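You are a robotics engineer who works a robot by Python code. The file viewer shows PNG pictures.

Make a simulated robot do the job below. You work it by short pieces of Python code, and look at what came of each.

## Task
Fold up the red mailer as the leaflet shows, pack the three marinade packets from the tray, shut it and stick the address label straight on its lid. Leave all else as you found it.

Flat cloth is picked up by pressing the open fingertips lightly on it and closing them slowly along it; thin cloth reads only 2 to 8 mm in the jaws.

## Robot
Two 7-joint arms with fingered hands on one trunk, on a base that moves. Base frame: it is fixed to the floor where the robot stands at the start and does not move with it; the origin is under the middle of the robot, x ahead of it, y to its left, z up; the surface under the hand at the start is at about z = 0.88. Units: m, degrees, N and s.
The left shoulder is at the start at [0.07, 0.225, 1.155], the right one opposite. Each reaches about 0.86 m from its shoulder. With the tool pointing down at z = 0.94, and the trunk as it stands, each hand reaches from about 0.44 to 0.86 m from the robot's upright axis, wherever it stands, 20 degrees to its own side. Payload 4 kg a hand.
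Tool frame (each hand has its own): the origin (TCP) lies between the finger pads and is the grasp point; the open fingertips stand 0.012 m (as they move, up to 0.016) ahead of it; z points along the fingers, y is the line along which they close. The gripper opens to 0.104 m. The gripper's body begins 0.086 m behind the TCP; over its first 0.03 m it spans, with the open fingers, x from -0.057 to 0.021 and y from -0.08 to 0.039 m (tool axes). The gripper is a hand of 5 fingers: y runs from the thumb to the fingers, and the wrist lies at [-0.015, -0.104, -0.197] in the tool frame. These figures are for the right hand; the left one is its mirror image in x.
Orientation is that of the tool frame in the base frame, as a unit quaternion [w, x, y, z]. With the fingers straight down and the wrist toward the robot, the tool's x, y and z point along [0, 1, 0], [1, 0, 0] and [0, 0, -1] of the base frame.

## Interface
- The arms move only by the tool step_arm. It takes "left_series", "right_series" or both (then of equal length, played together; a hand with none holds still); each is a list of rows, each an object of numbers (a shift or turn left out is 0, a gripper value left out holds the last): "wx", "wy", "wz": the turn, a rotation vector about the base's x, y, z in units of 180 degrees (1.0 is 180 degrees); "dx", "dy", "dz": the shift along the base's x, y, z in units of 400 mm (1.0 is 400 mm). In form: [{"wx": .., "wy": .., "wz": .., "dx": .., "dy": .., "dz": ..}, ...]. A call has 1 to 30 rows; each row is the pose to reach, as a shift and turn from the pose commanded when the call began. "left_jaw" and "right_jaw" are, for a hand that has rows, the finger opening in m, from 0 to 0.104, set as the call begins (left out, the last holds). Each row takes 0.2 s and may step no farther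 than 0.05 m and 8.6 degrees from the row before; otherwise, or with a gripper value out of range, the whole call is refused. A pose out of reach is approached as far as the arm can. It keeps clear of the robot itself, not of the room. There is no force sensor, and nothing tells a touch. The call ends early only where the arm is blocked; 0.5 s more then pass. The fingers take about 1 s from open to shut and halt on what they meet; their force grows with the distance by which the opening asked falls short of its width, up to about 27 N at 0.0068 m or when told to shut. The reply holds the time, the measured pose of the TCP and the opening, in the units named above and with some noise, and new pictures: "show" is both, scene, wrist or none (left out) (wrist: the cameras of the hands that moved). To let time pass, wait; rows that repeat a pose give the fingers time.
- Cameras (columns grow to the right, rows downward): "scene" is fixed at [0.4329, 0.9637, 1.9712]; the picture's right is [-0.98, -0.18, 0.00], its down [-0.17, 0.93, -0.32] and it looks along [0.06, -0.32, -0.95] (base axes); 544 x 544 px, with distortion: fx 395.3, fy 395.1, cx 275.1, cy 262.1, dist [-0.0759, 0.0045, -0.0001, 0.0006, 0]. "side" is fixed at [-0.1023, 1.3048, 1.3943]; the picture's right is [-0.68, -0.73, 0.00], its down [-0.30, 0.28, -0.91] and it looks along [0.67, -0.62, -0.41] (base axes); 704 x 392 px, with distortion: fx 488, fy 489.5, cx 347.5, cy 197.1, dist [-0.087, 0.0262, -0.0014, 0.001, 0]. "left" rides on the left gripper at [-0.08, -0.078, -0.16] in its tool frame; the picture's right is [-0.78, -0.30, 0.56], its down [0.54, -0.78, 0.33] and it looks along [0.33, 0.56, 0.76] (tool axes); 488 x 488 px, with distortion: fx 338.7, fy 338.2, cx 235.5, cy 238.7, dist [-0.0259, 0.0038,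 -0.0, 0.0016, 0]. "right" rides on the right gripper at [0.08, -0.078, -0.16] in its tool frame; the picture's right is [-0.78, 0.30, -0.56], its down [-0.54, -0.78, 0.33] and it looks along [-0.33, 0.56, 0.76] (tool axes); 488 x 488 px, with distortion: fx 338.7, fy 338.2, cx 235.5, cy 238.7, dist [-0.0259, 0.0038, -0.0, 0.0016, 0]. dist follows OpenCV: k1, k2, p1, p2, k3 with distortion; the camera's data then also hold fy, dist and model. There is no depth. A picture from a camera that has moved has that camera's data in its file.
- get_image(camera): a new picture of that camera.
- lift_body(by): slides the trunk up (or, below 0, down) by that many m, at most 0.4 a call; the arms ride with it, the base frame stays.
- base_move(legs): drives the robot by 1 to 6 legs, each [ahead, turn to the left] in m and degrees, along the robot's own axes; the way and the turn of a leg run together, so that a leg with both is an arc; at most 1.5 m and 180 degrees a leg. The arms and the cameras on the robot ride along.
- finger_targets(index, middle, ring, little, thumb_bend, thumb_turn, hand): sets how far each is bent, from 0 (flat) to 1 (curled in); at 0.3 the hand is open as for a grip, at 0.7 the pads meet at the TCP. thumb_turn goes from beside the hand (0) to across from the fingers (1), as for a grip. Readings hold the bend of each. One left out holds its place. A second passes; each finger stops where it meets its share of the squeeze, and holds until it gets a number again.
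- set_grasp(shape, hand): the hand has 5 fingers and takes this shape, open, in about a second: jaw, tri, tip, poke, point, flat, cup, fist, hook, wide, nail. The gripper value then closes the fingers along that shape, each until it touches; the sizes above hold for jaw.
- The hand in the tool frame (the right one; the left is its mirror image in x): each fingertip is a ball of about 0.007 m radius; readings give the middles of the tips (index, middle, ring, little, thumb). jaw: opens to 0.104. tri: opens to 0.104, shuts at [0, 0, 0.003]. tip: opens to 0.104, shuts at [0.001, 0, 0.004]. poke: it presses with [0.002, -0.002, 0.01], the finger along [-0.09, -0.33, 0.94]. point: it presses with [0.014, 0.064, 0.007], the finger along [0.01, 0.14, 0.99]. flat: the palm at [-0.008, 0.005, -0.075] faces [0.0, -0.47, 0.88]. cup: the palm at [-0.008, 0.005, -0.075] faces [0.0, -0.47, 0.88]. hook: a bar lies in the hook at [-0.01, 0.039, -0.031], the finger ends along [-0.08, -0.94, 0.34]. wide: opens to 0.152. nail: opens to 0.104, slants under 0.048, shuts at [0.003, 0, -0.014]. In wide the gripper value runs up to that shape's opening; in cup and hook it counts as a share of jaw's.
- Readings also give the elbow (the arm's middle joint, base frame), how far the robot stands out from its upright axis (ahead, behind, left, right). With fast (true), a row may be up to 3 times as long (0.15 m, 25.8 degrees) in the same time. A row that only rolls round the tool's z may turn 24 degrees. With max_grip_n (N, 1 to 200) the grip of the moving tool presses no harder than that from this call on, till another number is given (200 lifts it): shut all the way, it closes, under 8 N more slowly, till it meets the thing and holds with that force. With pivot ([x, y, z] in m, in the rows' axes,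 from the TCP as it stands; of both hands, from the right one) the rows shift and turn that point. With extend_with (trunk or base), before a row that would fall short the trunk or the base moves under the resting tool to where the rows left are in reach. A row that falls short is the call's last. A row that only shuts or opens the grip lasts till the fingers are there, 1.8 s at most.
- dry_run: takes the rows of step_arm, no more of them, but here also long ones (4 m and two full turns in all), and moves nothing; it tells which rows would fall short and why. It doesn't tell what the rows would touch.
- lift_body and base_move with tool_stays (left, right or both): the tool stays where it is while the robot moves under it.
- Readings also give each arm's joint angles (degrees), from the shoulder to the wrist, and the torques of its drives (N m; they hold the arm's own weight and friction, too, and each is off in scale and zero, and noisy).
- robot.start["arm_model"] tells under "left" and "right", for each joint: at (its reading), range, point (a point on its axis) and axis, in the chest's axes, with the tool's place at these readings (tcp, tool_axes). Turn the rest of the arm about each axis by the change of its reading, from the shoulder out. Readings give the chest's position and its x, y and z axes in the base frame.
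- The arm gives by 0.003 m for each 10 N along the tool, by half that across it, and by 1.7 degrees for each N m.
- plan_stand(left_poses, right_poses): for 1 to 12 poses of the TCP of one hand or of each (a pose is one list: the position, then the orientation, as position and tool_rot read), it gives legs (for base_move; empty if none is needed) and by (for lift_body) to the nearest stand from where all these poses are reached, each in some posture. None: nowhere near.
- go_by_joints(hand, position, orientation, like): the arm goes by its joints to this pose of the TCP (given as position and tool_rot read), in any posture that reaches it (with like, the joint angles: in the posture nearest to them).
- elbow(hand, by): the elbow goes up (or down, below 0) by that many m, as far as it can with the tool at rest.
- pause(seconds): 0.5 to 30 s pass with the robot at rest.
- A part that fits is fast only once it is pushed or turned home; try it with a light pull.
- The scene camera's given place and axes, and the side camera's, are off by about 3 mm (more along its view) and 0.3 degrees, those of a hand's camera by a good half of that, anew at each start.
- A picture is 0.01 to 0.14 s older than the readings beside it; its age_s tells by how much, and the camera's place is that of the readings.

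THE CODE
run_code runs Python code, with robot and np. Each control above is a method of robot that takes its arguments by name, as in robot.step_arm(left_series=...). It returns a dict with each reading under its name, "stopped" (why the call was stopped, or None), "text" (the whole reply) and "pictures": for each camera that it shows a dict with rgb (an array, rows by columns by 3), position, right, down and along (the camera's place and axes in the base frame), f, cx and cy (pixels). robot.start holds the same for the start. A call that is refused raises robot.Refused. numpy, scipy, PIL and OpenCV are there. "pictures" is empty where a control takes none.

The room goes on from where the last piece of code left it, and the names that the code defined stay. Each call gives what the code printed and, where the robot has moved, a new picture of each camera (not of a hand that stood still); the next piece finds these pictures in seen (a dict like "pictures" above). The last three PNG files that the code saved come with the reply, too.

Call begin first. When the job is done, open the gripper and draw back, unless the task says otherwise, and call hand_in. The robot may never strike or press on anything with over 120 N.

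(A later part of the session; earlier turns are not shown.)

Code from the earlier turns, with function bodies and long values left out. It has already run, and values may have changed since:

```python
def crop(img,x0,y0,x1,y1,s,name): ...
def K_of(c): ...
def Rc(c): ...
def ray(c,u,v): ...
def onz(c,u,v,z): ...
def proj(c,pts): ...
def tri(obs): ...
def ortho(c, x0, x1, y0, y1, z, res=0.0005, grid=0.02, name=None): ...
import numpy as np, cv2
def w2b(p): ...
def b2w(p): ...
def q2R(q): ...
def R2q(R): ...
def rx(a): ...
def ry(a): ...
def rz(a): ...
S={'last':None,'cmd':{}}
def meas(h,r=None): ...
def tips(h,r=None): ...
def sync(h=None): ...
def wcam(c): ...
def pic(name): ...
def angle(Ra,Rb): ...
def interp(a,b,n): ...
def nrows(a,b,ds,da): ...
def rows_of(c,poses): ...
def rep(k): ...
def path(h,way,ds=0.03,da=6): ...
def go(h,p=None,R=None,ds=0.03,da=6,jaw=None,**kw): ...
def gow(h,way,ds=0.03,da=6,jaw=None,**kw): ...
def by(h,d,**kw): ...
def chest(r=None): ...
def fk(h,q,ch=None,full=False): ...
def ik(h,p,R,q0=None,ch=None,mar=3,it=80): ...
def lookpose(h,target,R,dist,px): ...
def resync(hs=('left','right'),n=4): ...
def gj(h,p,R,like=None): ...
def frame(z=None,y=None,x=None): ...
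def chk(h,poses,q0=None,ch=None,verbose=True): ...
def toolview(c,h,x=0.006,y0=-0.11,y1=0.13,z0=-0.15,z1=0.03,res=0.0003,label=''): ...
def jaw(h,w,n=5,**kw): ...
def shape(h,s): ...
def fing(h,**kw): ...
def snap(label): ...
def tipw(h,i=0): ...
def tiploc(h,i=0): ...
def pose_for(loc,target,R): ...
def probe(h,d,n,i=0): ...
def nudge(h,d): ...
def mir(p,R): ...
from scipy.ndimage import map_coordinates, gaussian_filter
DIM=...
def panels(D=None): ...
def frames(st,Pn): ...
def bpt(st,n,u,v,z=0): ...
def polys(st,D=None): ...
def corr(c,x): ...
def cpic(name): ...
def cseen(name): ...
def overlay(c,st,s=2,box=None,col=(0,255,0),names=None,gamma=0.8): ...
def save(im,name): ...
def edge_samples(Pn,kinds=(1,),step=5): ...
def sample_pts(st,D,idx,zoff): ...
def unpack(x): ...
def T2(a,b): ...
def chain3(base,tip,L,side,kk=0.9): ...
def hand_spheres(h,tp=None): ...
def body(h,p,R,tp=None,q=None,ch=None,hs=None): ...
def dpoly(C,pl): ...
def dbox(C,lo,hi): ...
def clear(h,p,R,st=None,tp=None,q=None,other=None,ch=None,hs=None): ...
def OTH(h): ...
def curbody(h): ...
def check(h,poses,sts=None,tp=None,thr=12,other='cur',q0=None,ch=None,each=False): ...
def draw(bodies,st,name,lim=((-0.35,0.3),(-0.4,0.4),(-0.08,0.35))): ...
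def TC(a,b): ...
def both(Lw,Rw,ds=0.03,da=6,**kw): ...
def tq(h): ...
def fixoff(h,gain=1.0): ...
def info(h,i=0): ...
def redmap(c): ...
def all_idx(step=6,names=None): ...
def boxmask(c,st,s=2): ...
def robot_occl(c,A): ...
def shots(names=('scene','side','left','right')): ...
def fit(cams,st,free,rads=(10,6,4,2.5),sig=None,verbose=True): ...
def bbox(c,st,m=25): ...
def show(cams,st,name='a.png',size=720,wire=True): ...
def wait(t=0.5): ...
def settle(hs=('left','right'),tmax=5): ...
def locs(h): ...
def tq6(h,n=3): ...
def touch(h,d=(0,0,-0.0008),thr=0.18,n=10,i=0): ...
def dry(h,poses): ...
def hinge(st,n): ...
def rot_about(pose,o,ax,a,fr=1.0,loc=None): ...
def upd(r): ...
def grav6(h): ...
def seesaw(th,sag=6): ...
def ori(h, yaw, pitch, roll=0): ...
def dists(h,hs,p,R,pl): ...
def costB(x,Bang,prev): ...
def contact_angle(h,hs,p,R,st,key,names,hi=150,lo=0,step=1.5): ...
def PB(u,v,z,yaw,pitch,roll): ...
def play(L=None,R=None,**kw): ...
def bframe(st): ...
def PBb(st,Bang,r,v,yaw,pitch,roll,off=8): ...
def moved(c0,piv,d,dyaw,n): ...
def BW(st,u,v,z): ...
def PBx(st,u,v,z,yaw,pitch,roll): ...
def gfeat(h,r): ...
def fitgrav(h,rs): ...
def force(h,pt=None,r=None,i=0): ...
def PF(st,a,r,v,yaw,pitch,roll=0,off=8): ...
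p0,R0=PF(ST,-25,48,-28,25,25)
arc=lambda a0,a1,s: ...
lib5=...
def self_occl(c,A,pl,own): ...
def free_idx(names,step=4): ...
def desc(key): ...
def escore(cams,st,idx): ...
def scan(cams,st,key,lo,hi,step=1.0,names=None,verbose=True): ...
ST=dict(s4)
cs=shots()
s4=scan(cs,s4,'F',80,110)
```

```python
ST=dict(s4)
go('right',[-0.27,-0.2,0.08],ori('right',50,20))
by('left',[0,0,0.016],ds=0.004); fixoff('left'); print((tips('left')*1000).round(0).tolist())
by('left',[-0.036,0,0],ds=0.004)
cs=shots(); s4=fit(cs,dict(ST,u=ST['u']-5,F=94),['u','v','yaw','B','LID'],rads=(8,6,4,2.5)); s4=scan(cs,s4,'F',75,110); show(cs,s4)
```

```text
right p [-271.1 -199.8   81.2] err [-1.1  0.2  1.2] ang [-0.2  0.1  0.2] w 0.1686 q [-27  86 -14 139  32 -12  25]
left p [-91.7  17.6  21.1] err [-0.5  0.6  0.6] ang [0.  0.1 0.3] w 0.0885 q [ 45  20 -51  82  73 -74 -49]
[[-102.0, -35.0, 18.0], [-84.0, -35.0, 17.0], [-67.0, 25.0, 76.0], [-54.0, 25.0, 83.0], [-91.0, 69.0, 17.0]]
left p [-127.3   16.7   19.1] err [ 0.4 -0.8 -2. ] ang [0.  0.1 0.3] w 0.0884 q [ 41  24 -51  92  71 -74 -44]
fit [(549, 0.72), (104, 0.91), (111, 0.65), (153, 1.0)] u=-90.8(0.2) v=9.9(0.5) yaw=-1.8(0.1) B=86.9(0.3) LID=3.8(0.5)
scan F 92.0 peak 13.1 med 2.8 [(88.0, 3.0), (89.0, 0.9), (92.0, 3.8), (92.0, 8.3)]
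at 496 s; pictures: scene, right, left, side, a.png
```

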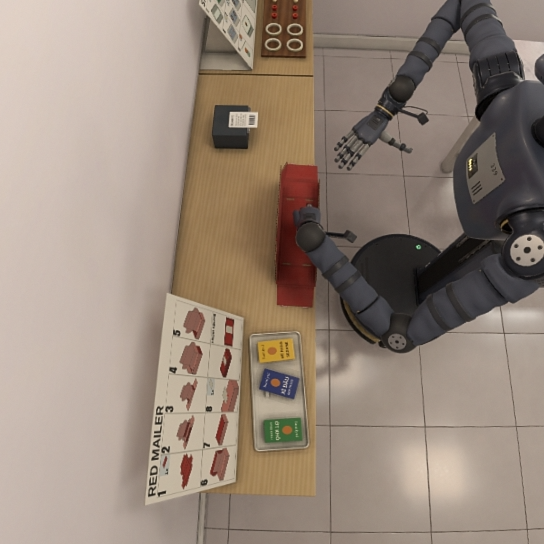

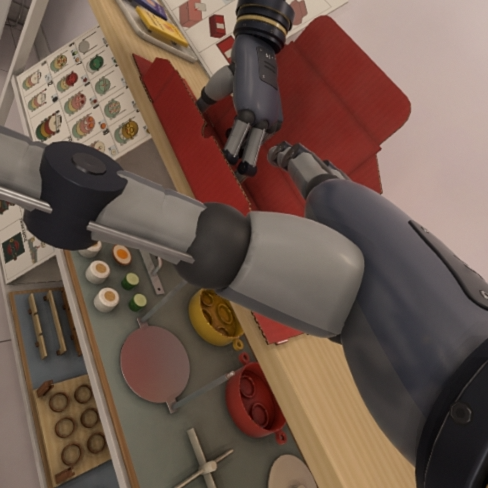

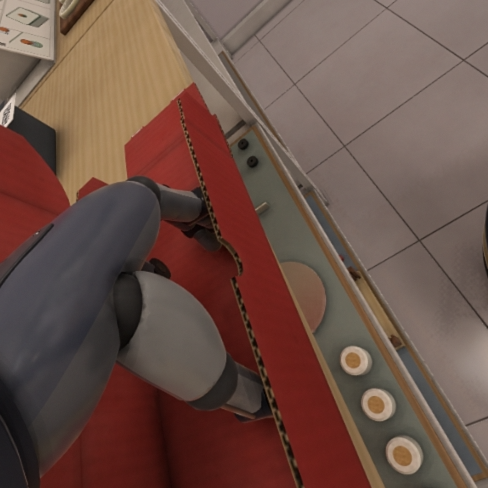

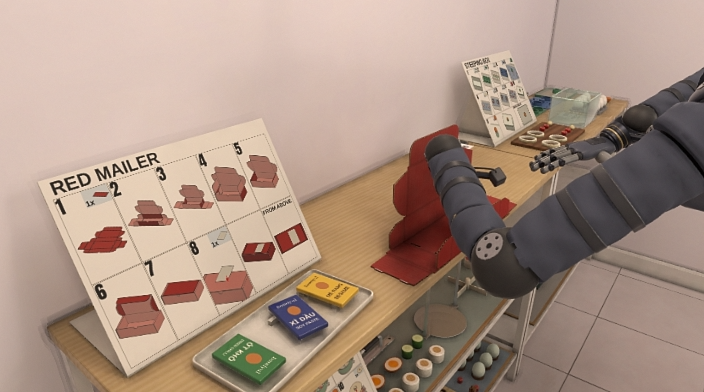

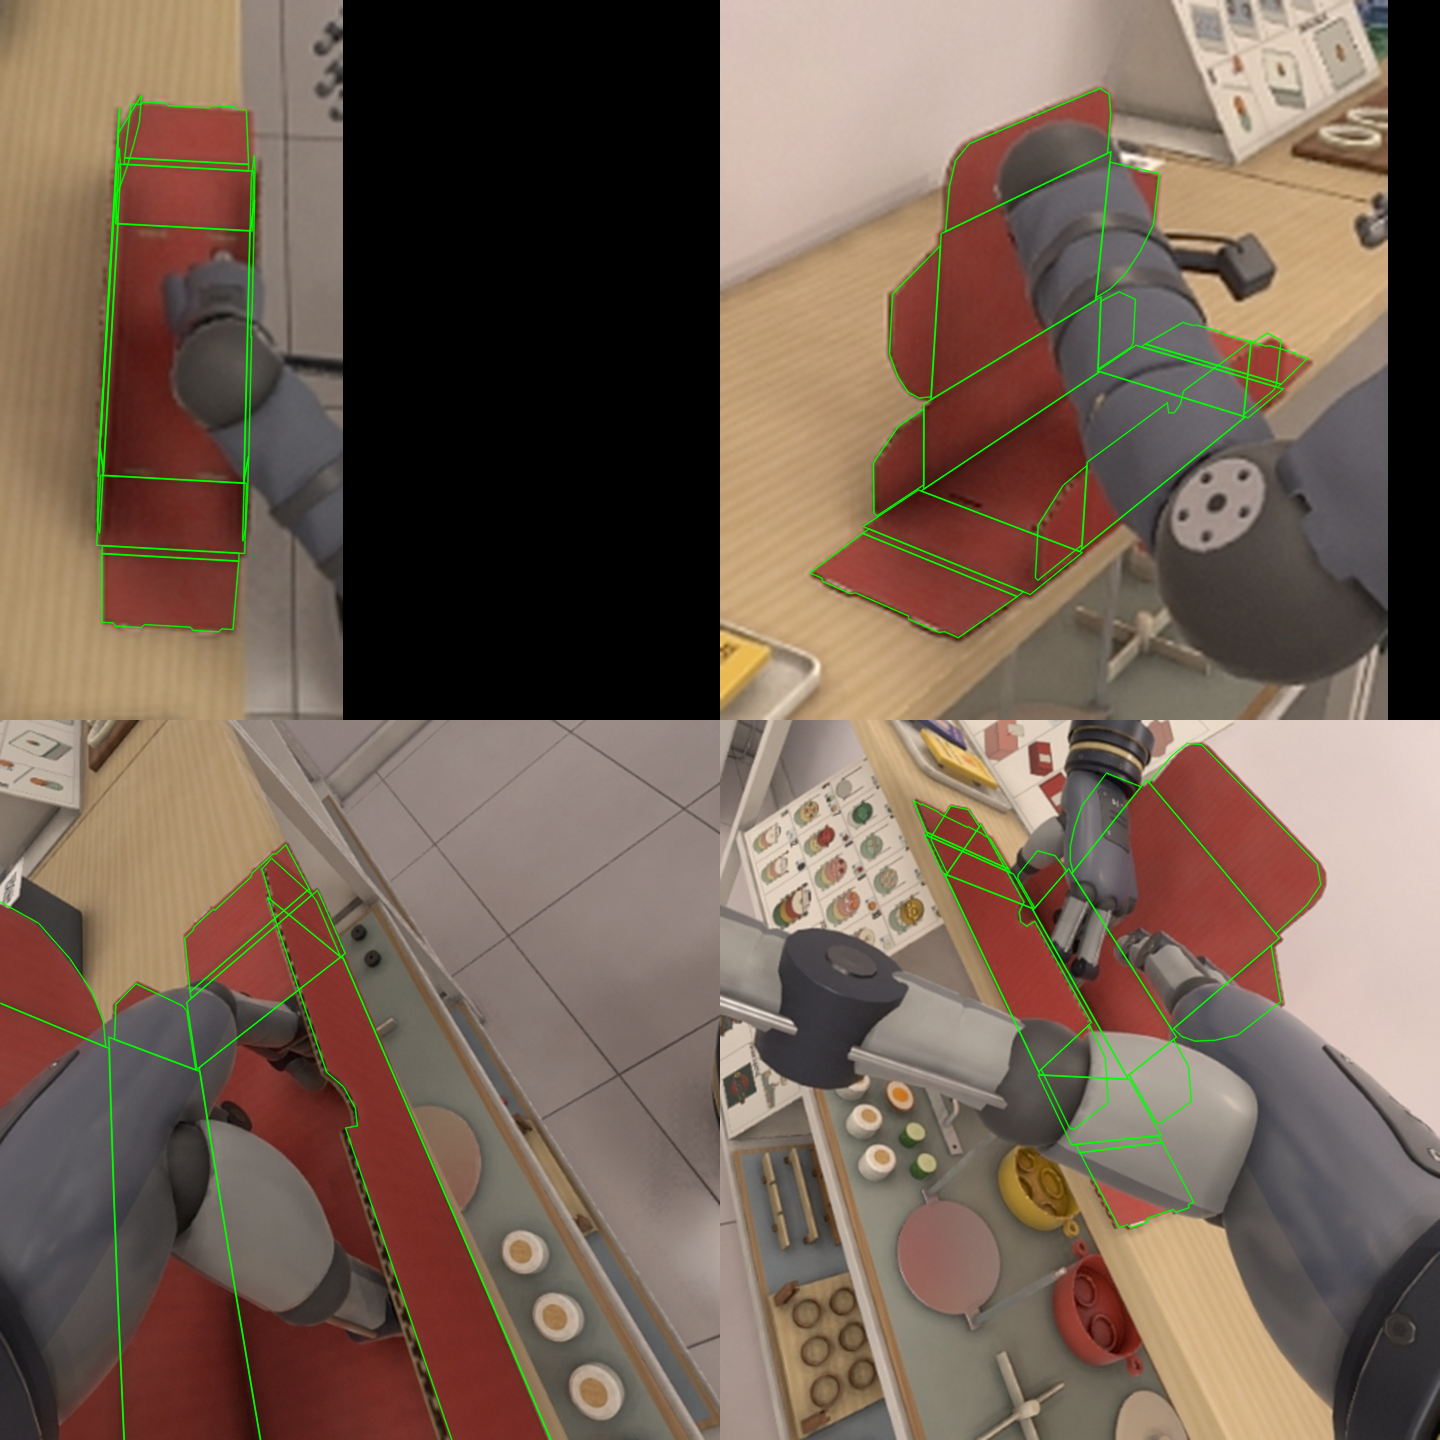

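```python
ST=dict(s4)
go('left',S['cmd']['left'][0]+[-0.018,0,0],rz(3)@S['cmd']['left'][1],ds=0.003)
by('left',[0.012,0,0],quiet=True); gow('left',[(S['cmd']['left'][0]+[0,0,0.075],None),([-0.2,0.17,0.13],ori('left',-50,5))])
upd(robot.base_move(legs=[[0.07,0]])); wait(1); resync(n=1); print(chest()[0])
shape('right','point'); settle(('right',)); print(locs('right'))
cs=shots(); s4=fit(cs,dict(ST,u=-108,yaw=0,B=83,LID=7),['u','v','yaw','B','LID'],rads=(8,6,4,2.5)); s4=scan(cs,s4,'F',75,110); show(cs,s4)
```

```text
left p [-145.4   18.2   21.3] err [0.3 0.7 0.2] ang [ 0.   0.1 -0.1] w 0.0884 q [ 39  26 -51  97  68 -73 -39]
left p [-199.7  170.   130.2] err [0.3 0.  0.2] ang [-0.   0.1 -0.1] w 0.0884 q [ 19  57 -25 134  64 -67   2]
left [-0.1292  0.1687  0.1296] sd [0. 0. 0.]
right [-0.1988 -0.1993  0.0816] sd [0. 0. 0.]
[-0.5401 -0.004   0.3943]
[[13.9, 62.2, -0.1], [-10.5, -6.6, -57.7], [-25.0, -10.4, -62.8], [-37.0, -9.9, -67.8], [16.8, 30.4, -26.7]]
fit [(633, 0.54), (63, 0.8), (161, 0.56), (216, 0.74)] u=-107.4(0.2) v=9.3(0.4) yaw=-2.8(0.1) B=88.1(0.3) LID=2.2(0.5)
scan F 92.0 peak 27.6 med 3.1 [(90.0, 3.9), (93.0, 0.3), (92.0, 15.0), (92.0, 14.3)]
at 506 s; pictures: scene, right, left, side, a.png
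```

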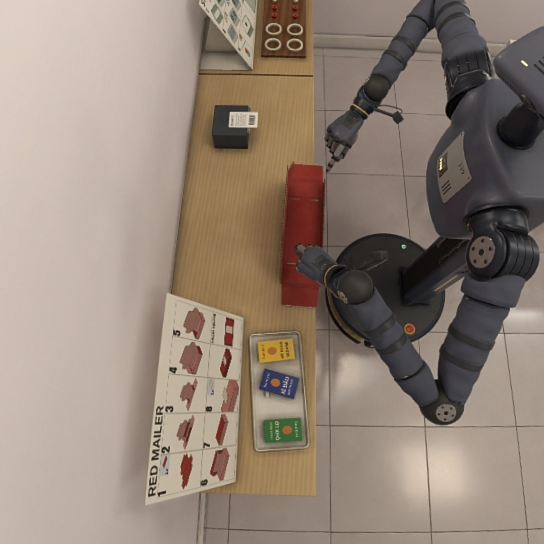

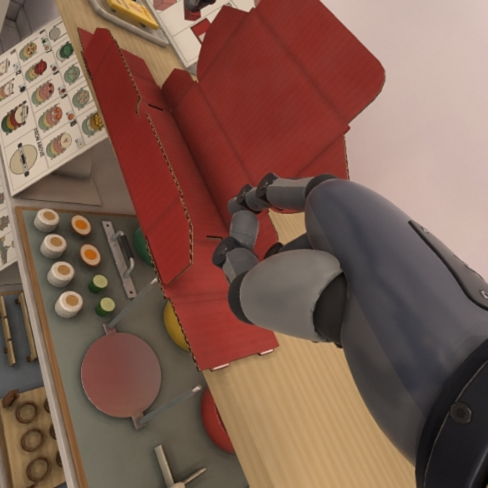

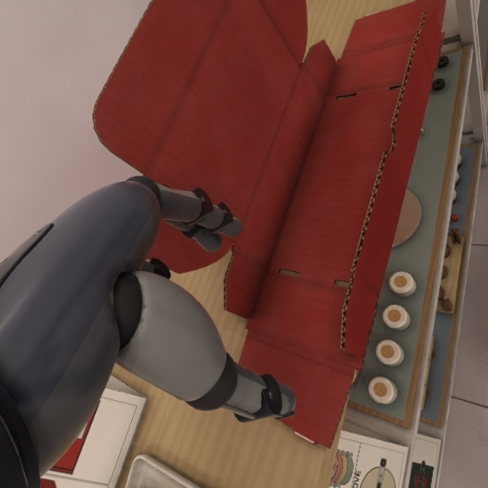

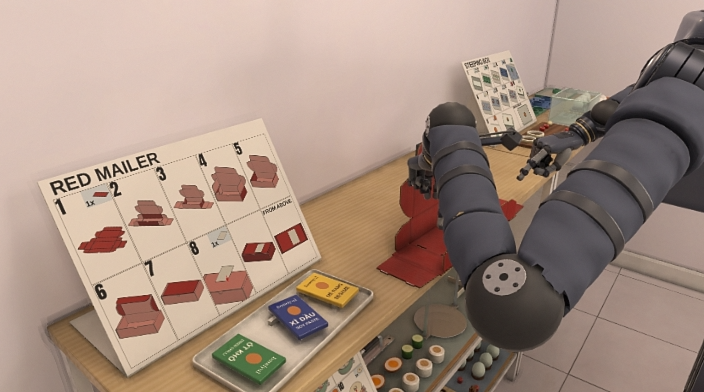

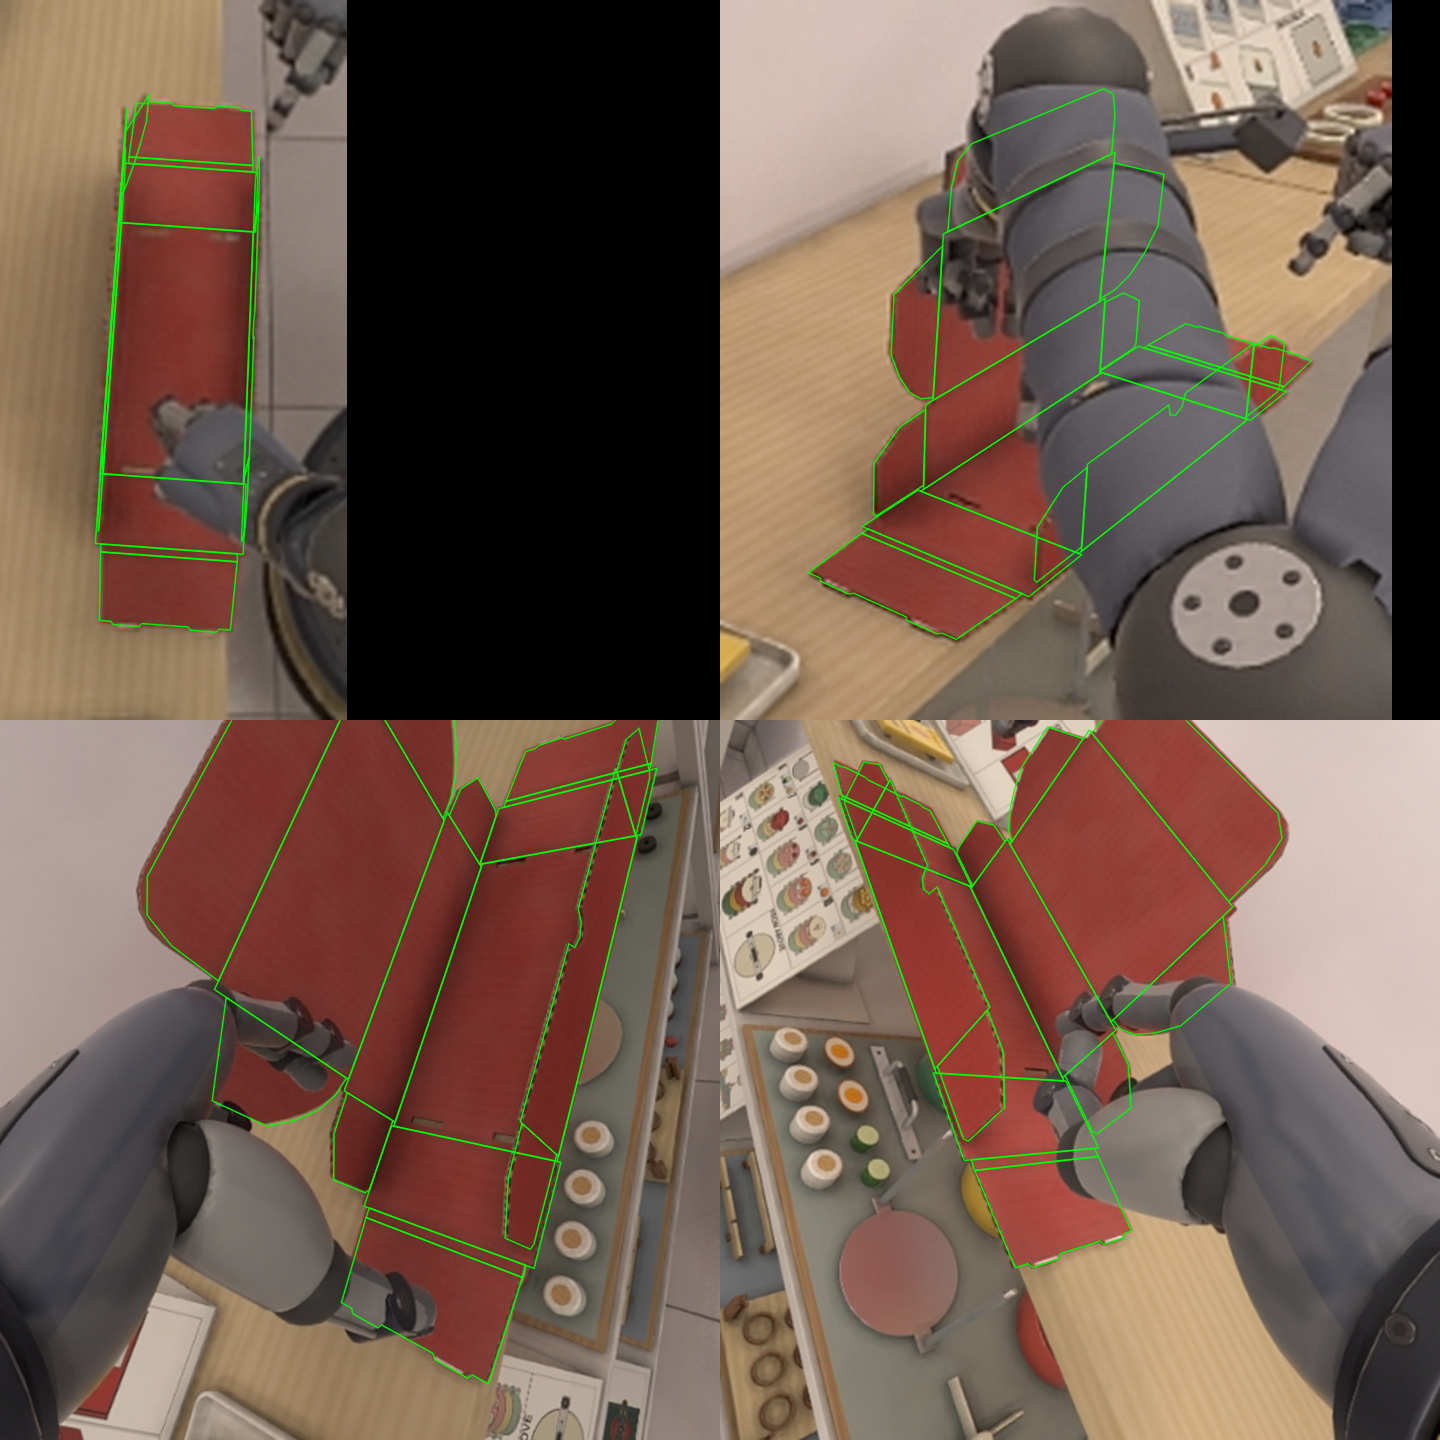

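```python
src=open('lib4.py').read().replace("ok=np.where(sil&ins&~robot_occl(c,A))[0]","vd=A-c['position']; vd/=np.linalg.norm(vd,axis=1)[:,None]; face=abs((np.cross(Bq[:,:3],Bq[:,3:])*vd).sum(1))>0.17\n            ok=np.where(sil&ins&face&~robot_occl(c,A))[0]")
open('lib4.py','w').write(src); exec(src)
ST=fit(cs,dict(s4,B=83,LID=7),['u','v','yaw','B','LID','T','DR','DL'],rads=(5,4,2.5))
RH3=rz(ST['yaw'])@ori('left',-90,0); pH3=BW(ST,-10,15,12)
ps=path('left',[(pH3+[-0.015,0.02,0.09],RH3),(pH3+[-0.005,0,0.05],RH3),(pH3+[0,0,0.006],RH3)])
check('left',ps,ST,thr=20); play(L=ps); fixoff('left'); go('left',pH3+[0,0,-0.006],ds=0.003); info('left')
hsR=hand_spheres('right'); locI=tiploc('right',0)
def PE(h,st,key,a,r,z,yaw,pitch,roll=0,off=8.3,loc=None):
    s=1 if key[1]=='L' else -1; sg=1 if key[0]=='B' else -1
    t=bpt(dict(st,**{key:a}),key,sg*(DIM['a']+z),s*(DIM['e']+r),-off)
    R_=rz(st['yaw'])@ori(h,yaw,pitch,roll); return pose_for(tiploc(h,0) if loc is None else loc,t,R_),R_
aa=list(range(0,121,10))
FRp=lambda a:PE('right',ST,'FR',a,38,24,35+a*0.3,15)
BRp=lambda a:PE('right',ST,'BR',a,38,24,98-a*0.25,15)
check('right',[FRp(a) for a in aa],[dict(ST,FR=a) for a in aa],thr=15)
check('right',[BRp(a) for a in aa],[dict(ST,FR=90,BR=a) for a in aa],thr=15,each=True)
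```

```text
fit [(104, 1.07), (65, 1.05), (162, 0.37), (218, 0.72)] u=-107.7(0.2) v=9.0(0.4) yaw=-2.8(0.1) B=87.3(0.8) LID=2.2(1.5) T=-3.7(4.2) DR=16.6(2.8) DL=-0.8(2.2)
left ik 0.0 q [ 35  29 -52 104  69 -74 -40] {'table': (7.0, 'mT', 11), 'base': (3.9, 'mT', 11), 'LID': (12.7, 'palm', 11), 'T': (16.4, 'wr', 11), 'DL': (19.3, 'wr', 11)}
left p [-118.    23.9   16.8] err [-1.1 -0.6 -1.2] ang [0.1 0.1 0.1] w 0.0884 q [ 36  29 -52 104  69 -74 -39]
left p [-116.1   24.2   14. ] err [ 0.8 -0.3  8. ] ang [-0.7 -0.4 -0.1] w 0.0881 q [ 35  29 -52 104  69 -73 -41]
left tip [-128.1  -27.9   11.2] loc [-9.3 52.6  3.4] err [ 0.8 -0.3  8. ] tq [12.03  4.19  0.86  1.7  -0.94 -0.01 -0.13]
right ik 0.0001 q [ 24  62 -55 116  84 -32 -38] {'base': (14.8, 'iT', 10), 'FR': (-0.8, 'i3', 0), 'SR': (14.9, 'iT', 8)}
0 0.0 {'BR': (-0.2, 'i3')}
1 0.0 {'BR': (-0.3, 'i3')}
2 0.0 {'BR': (-0.3, 'i3')}
3 0.0 {'BR': (-0.4, 'i3')}
4 0.0 {'BR': (-0.4, 'i3')}
5 0.0 {'BR': (-0.4, 'i3')}
6 0.0 {'BR': (-0.4, 'i3')}
7 0.0 {'BR': (-0.5, 'i3')}
8 0.0 {'BR': (-0.5, 'i3')}
9 0.0 {'BR': (-0.5, 'i3')}
10 0.0 {'FR': (13.3, 'i3'), 'BR': (-0.5, 'i3'), 'DR': (12.8, 'm1')}
11 0.0 {'FR': (14.1, 'i3'), 'BR': (-0.5, 'i3'), 'DR': (11.1, 'm1')}
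12 0.0 {'BR': (-0.5, 'i3'), 'DR': (10.3, 'm1')}
right ik 0.0 q [ 25  58 -51 112  83 -36 -36] {'FR': (13.3, 'i3', 10), 'BR': (-0.5, 'i3', 7), 'DR': (10.3, 'm1', 12)}
at 510 s; pictures: scene, left, side
```

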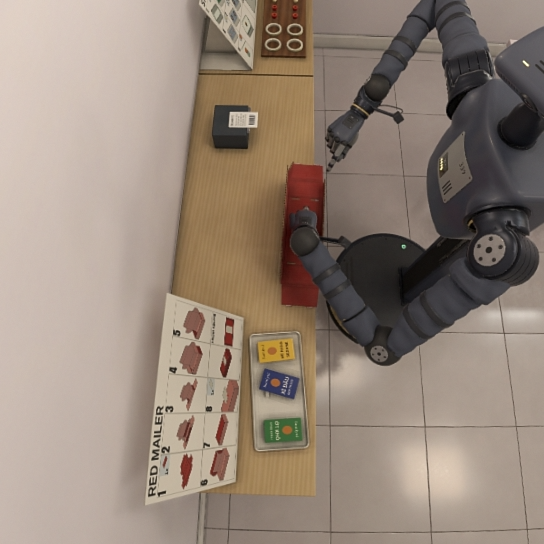

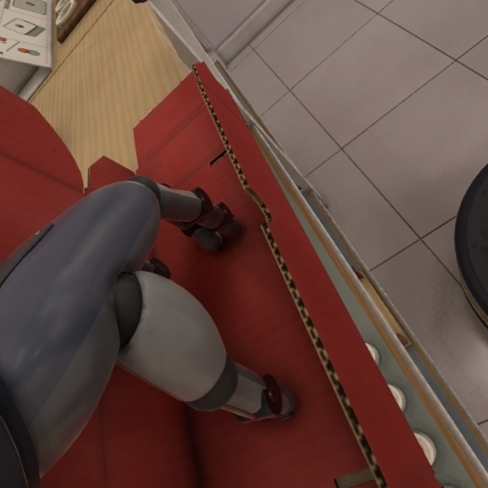

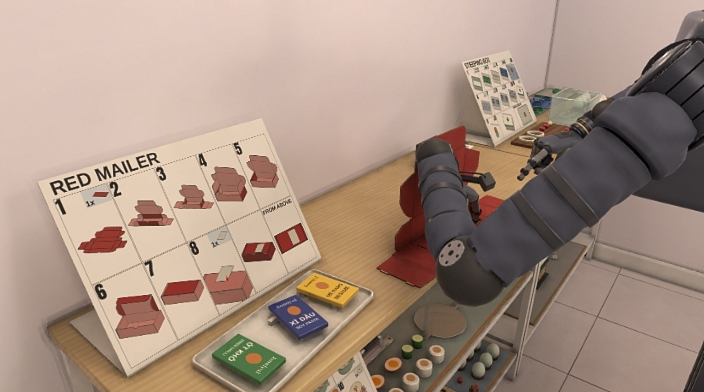

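```python
import inspect,types
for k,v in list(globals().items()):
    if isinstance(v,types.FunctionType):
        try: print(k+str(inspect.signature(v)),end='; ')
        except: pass
cs=shots(); show(cs,ST)
```

```text
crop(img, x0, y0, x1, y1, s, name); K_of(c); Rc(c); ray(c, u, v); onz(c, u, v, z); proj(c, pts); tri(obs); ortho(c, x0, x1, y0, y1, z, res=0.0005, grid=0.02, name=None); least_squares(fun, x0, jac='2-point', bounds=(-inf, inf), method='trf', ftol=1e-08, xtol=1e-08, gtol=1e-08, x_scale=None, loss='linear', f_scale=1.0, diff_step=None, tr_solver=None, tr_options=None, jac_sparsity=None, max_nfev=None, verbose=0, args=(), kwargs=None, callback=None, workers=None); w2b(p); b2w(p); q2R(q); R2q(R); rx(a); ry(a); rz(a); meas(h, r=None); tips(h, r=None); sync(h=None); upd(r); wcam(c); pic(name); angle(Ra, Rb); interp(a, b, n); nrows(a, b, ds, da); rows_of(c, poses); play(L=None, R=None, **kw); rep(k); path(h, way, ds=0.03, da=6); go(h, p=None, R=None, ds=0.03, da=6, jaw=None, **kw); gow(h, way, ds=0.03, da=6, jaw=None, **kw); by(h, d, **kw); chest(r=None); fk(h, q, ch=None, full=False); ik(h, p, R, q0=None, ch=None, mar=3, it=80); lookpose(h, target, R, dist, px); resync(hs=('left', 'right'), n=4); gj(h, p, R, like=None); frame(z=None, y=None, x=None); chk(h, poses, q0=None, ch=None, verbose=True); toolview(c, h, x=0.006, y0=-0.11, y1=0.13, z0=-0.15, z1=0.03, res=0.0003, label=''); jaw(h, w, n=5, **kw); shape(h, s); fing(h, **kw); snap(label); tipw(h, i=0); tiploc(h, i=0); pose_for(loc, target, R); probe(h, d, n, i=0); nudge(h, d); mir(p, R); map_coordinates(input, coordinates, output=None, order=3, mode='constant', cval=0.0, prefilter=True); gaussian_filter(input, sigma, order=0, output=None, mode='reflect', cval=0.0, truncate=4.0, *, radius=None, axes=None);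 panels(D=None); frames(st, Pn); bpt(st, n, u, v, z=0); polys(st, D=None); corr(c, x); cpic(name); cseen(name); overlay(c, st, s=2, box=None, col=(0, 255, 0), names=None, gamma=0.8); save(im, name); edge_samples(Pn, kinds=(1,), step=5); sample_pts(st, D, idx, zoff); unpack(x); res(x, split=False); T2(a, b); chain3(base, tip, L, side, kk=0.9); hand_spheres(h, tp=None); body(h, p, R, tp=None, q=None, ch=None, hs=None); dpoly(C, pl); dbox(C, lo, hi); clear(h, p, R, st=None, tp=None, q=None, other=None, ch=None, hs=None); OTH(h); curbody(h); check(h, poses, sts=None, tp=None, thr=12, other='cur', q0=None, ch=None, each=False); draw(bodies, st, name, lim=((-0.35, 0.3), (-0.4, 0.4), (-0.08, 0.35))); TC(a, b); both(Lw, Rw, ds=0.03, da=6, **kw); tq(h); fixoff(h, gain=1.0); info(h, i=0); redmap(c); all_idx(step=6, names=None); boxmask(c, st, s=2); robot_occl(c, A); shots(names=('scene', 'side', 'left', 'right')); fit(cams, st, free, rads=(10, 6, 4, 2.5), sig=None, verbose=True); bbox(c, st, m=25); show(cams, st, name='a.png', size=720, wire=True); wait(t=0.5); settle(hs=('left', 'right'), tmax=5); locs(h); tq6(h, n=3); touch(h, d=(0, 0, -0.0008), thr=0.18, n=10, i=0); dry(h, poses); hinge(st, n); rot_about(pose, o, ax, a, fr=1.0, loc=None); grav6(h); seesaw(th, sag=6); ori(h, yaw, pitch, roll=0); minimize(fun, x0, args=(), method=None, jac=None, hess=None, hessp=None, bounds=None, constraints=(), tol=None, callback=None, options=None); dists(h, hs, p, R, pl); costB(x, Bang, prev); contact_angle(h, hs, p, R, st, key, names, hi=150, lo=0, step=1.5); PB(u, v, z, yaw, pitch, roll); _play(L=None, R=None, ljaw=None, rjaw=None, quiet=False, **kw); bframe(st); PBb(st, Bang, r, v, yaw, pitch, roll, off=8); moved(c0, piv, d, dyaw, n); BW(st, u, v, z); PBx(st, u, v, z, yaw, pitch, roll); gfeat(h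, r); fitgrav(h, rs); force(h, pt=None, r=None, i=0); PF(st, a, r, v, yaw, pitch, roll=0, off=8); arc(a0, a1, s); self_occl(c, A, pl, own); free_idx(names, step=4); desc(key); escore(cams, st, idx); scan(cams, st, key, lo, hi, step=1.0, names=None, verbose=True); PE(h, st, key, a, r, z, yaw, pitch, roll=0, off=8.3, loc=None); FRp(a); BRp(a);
at 510 s; pictures: a.png
```

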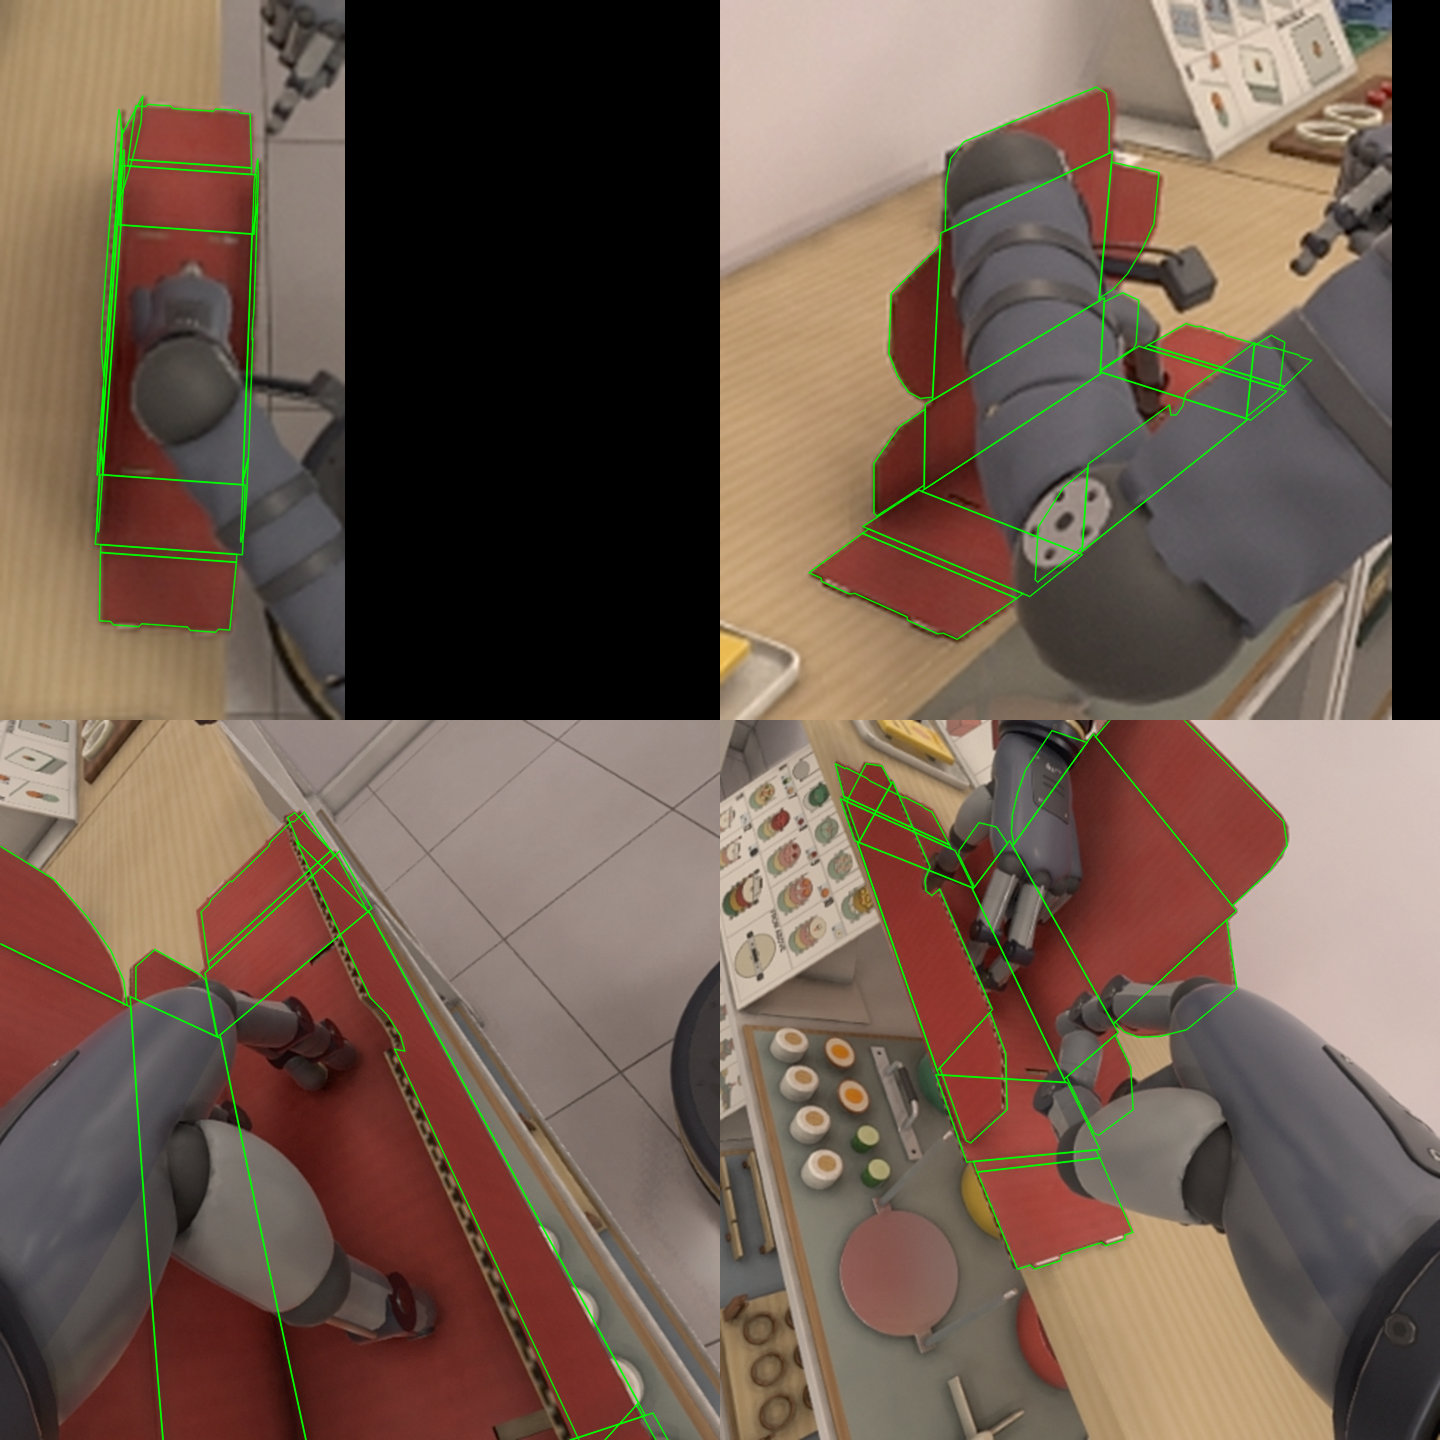

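```python
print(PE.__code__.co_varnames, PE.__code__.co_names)
for a in (-20,0,30,60,90,118):
    p,R=FRp(a); t=p+R@tiploc('right',0)
    Rb,tb=bframe(ST) if True else None
    print(a,np.round(p*1000),np.round(Rb.T@(t-tb)*1000,1))
for a in (-20,0,30,60,90,118):
    p,R=BRp(a); t=p+R@tiploc('right',0)
    print(a,np.round(p*1000),np.round(Rb.T@(t-tb)*1000,1))
ap=path('right',[(FRp(-25)[0]+[-0.01,-0.005,0.0],FRp(-25)[1]),FRp(-15)],0.01,4)
check('right',ap,ST)
aa=list(range(-15,121,5))
check('right',[FRp(a) for a in aa],[dict(ST,FR=max(0,a)) for a in aa])
draw([body('right',*FRp(60)),curbody('left')],dict(ST,FR=60),'b.png')
```

```text
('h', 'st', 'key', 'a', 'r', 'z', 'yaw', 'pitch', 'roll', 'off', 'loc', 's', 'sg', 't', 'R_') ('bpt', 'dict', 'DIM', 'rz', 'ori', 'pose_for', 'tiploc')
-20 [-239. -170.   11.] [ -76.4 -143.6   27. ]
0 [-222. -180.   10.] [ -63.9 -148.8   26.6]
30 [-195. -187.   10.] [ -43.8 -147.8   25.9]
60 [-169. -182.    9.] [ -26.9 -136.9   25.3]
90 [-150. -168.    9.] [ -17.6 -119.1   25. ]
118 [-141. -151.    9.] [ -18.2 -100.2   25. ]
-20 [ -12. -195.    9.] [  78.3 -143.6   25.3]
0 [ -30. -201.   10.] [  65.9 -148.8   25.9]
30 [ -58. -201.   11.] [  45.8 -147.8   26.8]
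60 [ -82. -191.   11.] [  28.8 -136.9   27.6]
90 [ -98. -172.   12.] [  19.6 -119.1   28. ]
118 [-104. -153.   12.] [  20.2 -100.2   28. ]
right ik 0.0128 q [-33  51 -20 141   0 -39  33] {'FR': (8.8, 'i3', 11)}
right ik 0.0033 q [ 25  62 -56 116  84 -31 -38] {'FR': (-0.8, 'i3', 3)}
at 510 s; pictures: b.png
```

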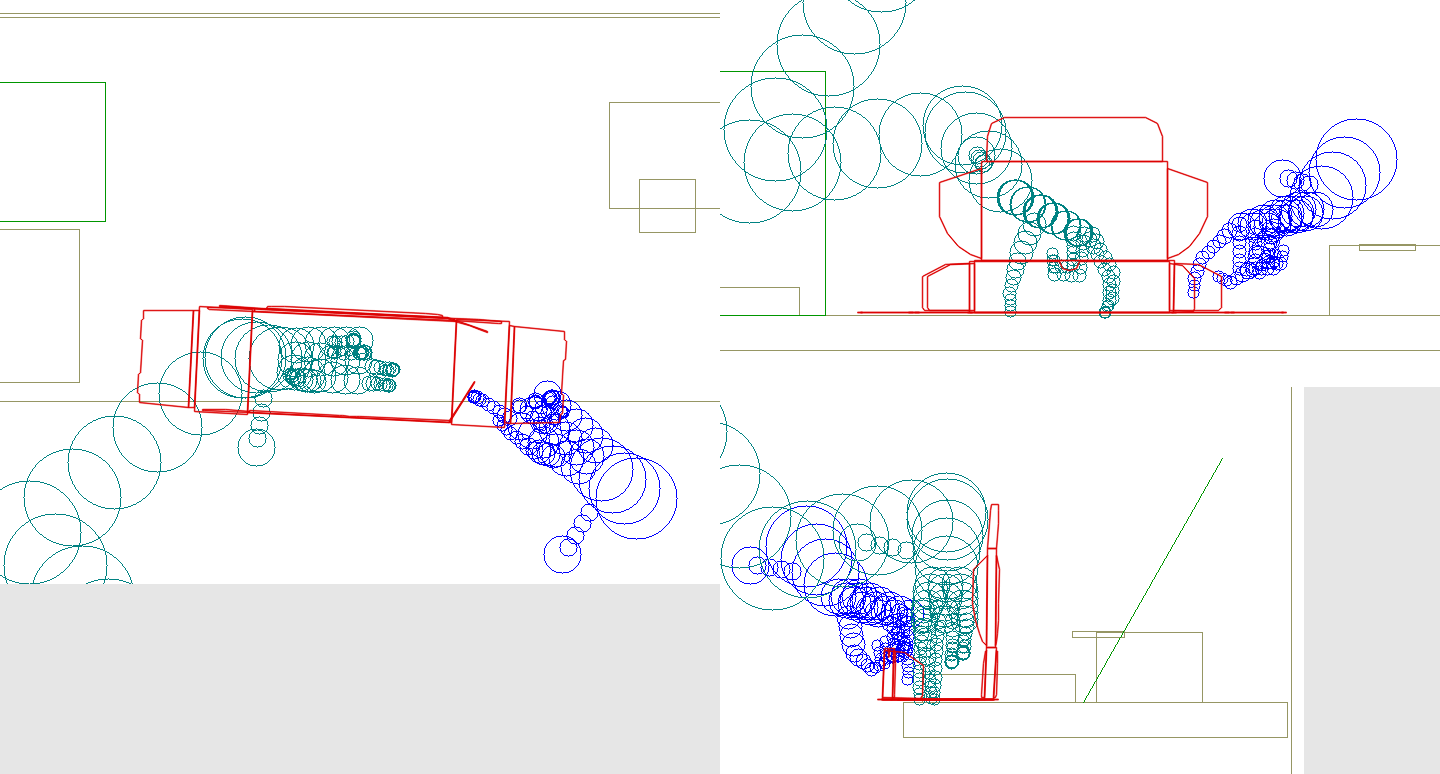

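```python
FRp=lambda a:PE('right',ST,'FR',a,38,24,52+a*0.16,15)
ap=path('right',[(FRp(-14)[0]+[-0.006,0,0.05],FRp(-14)[1]),FRp(-14)],0.012,4)
w,b,q=check('right',ap,ST)
aa=list(range(-14,121,5))
check('right',[FRp(a) for a in aa],[dict(ST,FR=max(0,a)) for a in aa],q0=q)
if w<0.002:
    play(R=ap); 
    play(R=[FRp(a) for a in np.arange(-10,61,5)])
    info('right')
    cs=shots(); st=scan(cs,dict(ST,FR=60),'FR',20,100); show(cs,st)
```

```text
right ik 0.0059 q [-20  69 -26 135  30 -23  14] {'FR': (8.0, 'i3', 7)}
right ik 0.0002 q [ 22  62 -53 116  83 -33 -38] {'FR': (-0.9, 'i3', 3)}
at 510 s; pictures: none, as the robot has not moved
```

```python
dry('right',ap)
print(S['last']['right_joint angles'])
```

```text
dry: every row is in reach
right fingertips at the last pose, as now bent (base frame): [[0.364, 0.324, 0.907], [0.337, 0.243, 0.944], [0.347, 0.231, 0.949], [0.356, 0.224, 0.953], [0.34, 0.295, 0.925]]
[-27.9, 86.4, -13.0, 138.9, 31.3, -11.5, 26.2]
at 510 s; pictures: scene, side
```

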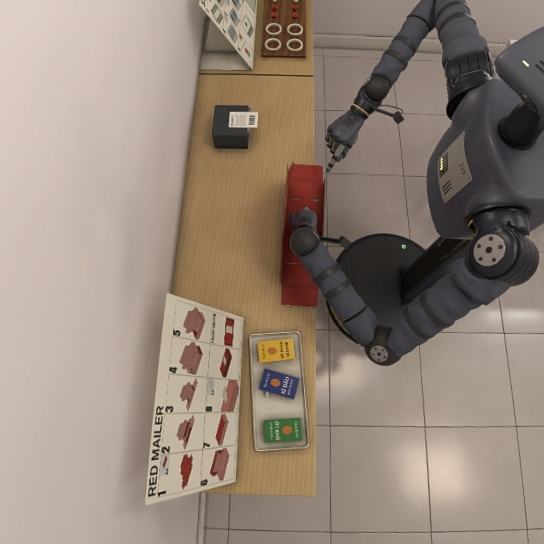

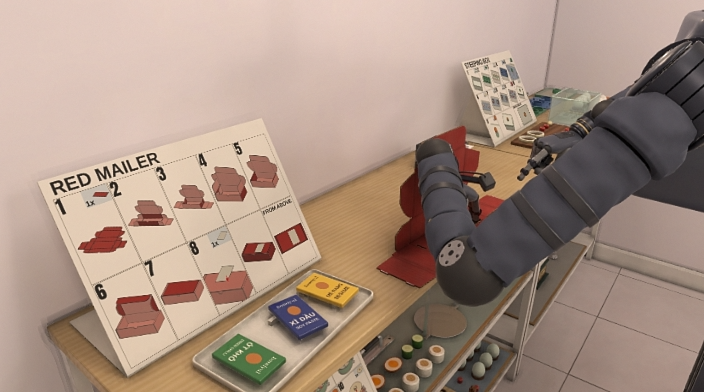

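```python
play(R=ap); fixoff('right')
play(R=[FRp(a) for a in np.arange(-10,61,5)])
info('right')
cs=shots(); st=scan(cs,dict(ST,FR=60),'FR',20,100); show(cs,st)
```

```text
right p [-221.4 -185.3   10.8] err [-3.1  1.   0.1] ang [ 0.3 -0.  -0. ] w 0.0 q [-20  70 -27 135  28 -23  16]
right p [-158.9 -186.6    8.7] err [ 1.4 -1.6 -0.4] ang [-0.2 -0.2  0. ] w 0.0 q [ 15  70 -52 122  73 -22 -24]
right tip [-138.7 -125.4   26.1] loc [14.3 65.3 -0.7] err [ 1.4 -1.6 -0.4] tq [ 6.91  7.41  4.63  5.95 -0.09  0.89  0.23]
scan FR 62.0 peak 2.4 med 0.7 [(98.0, 0.6), (20.0, 0.0), (25.0, 1.2), (63.0, 1.2)]
at 515 s; pictures: scene, right, side, a.png
```

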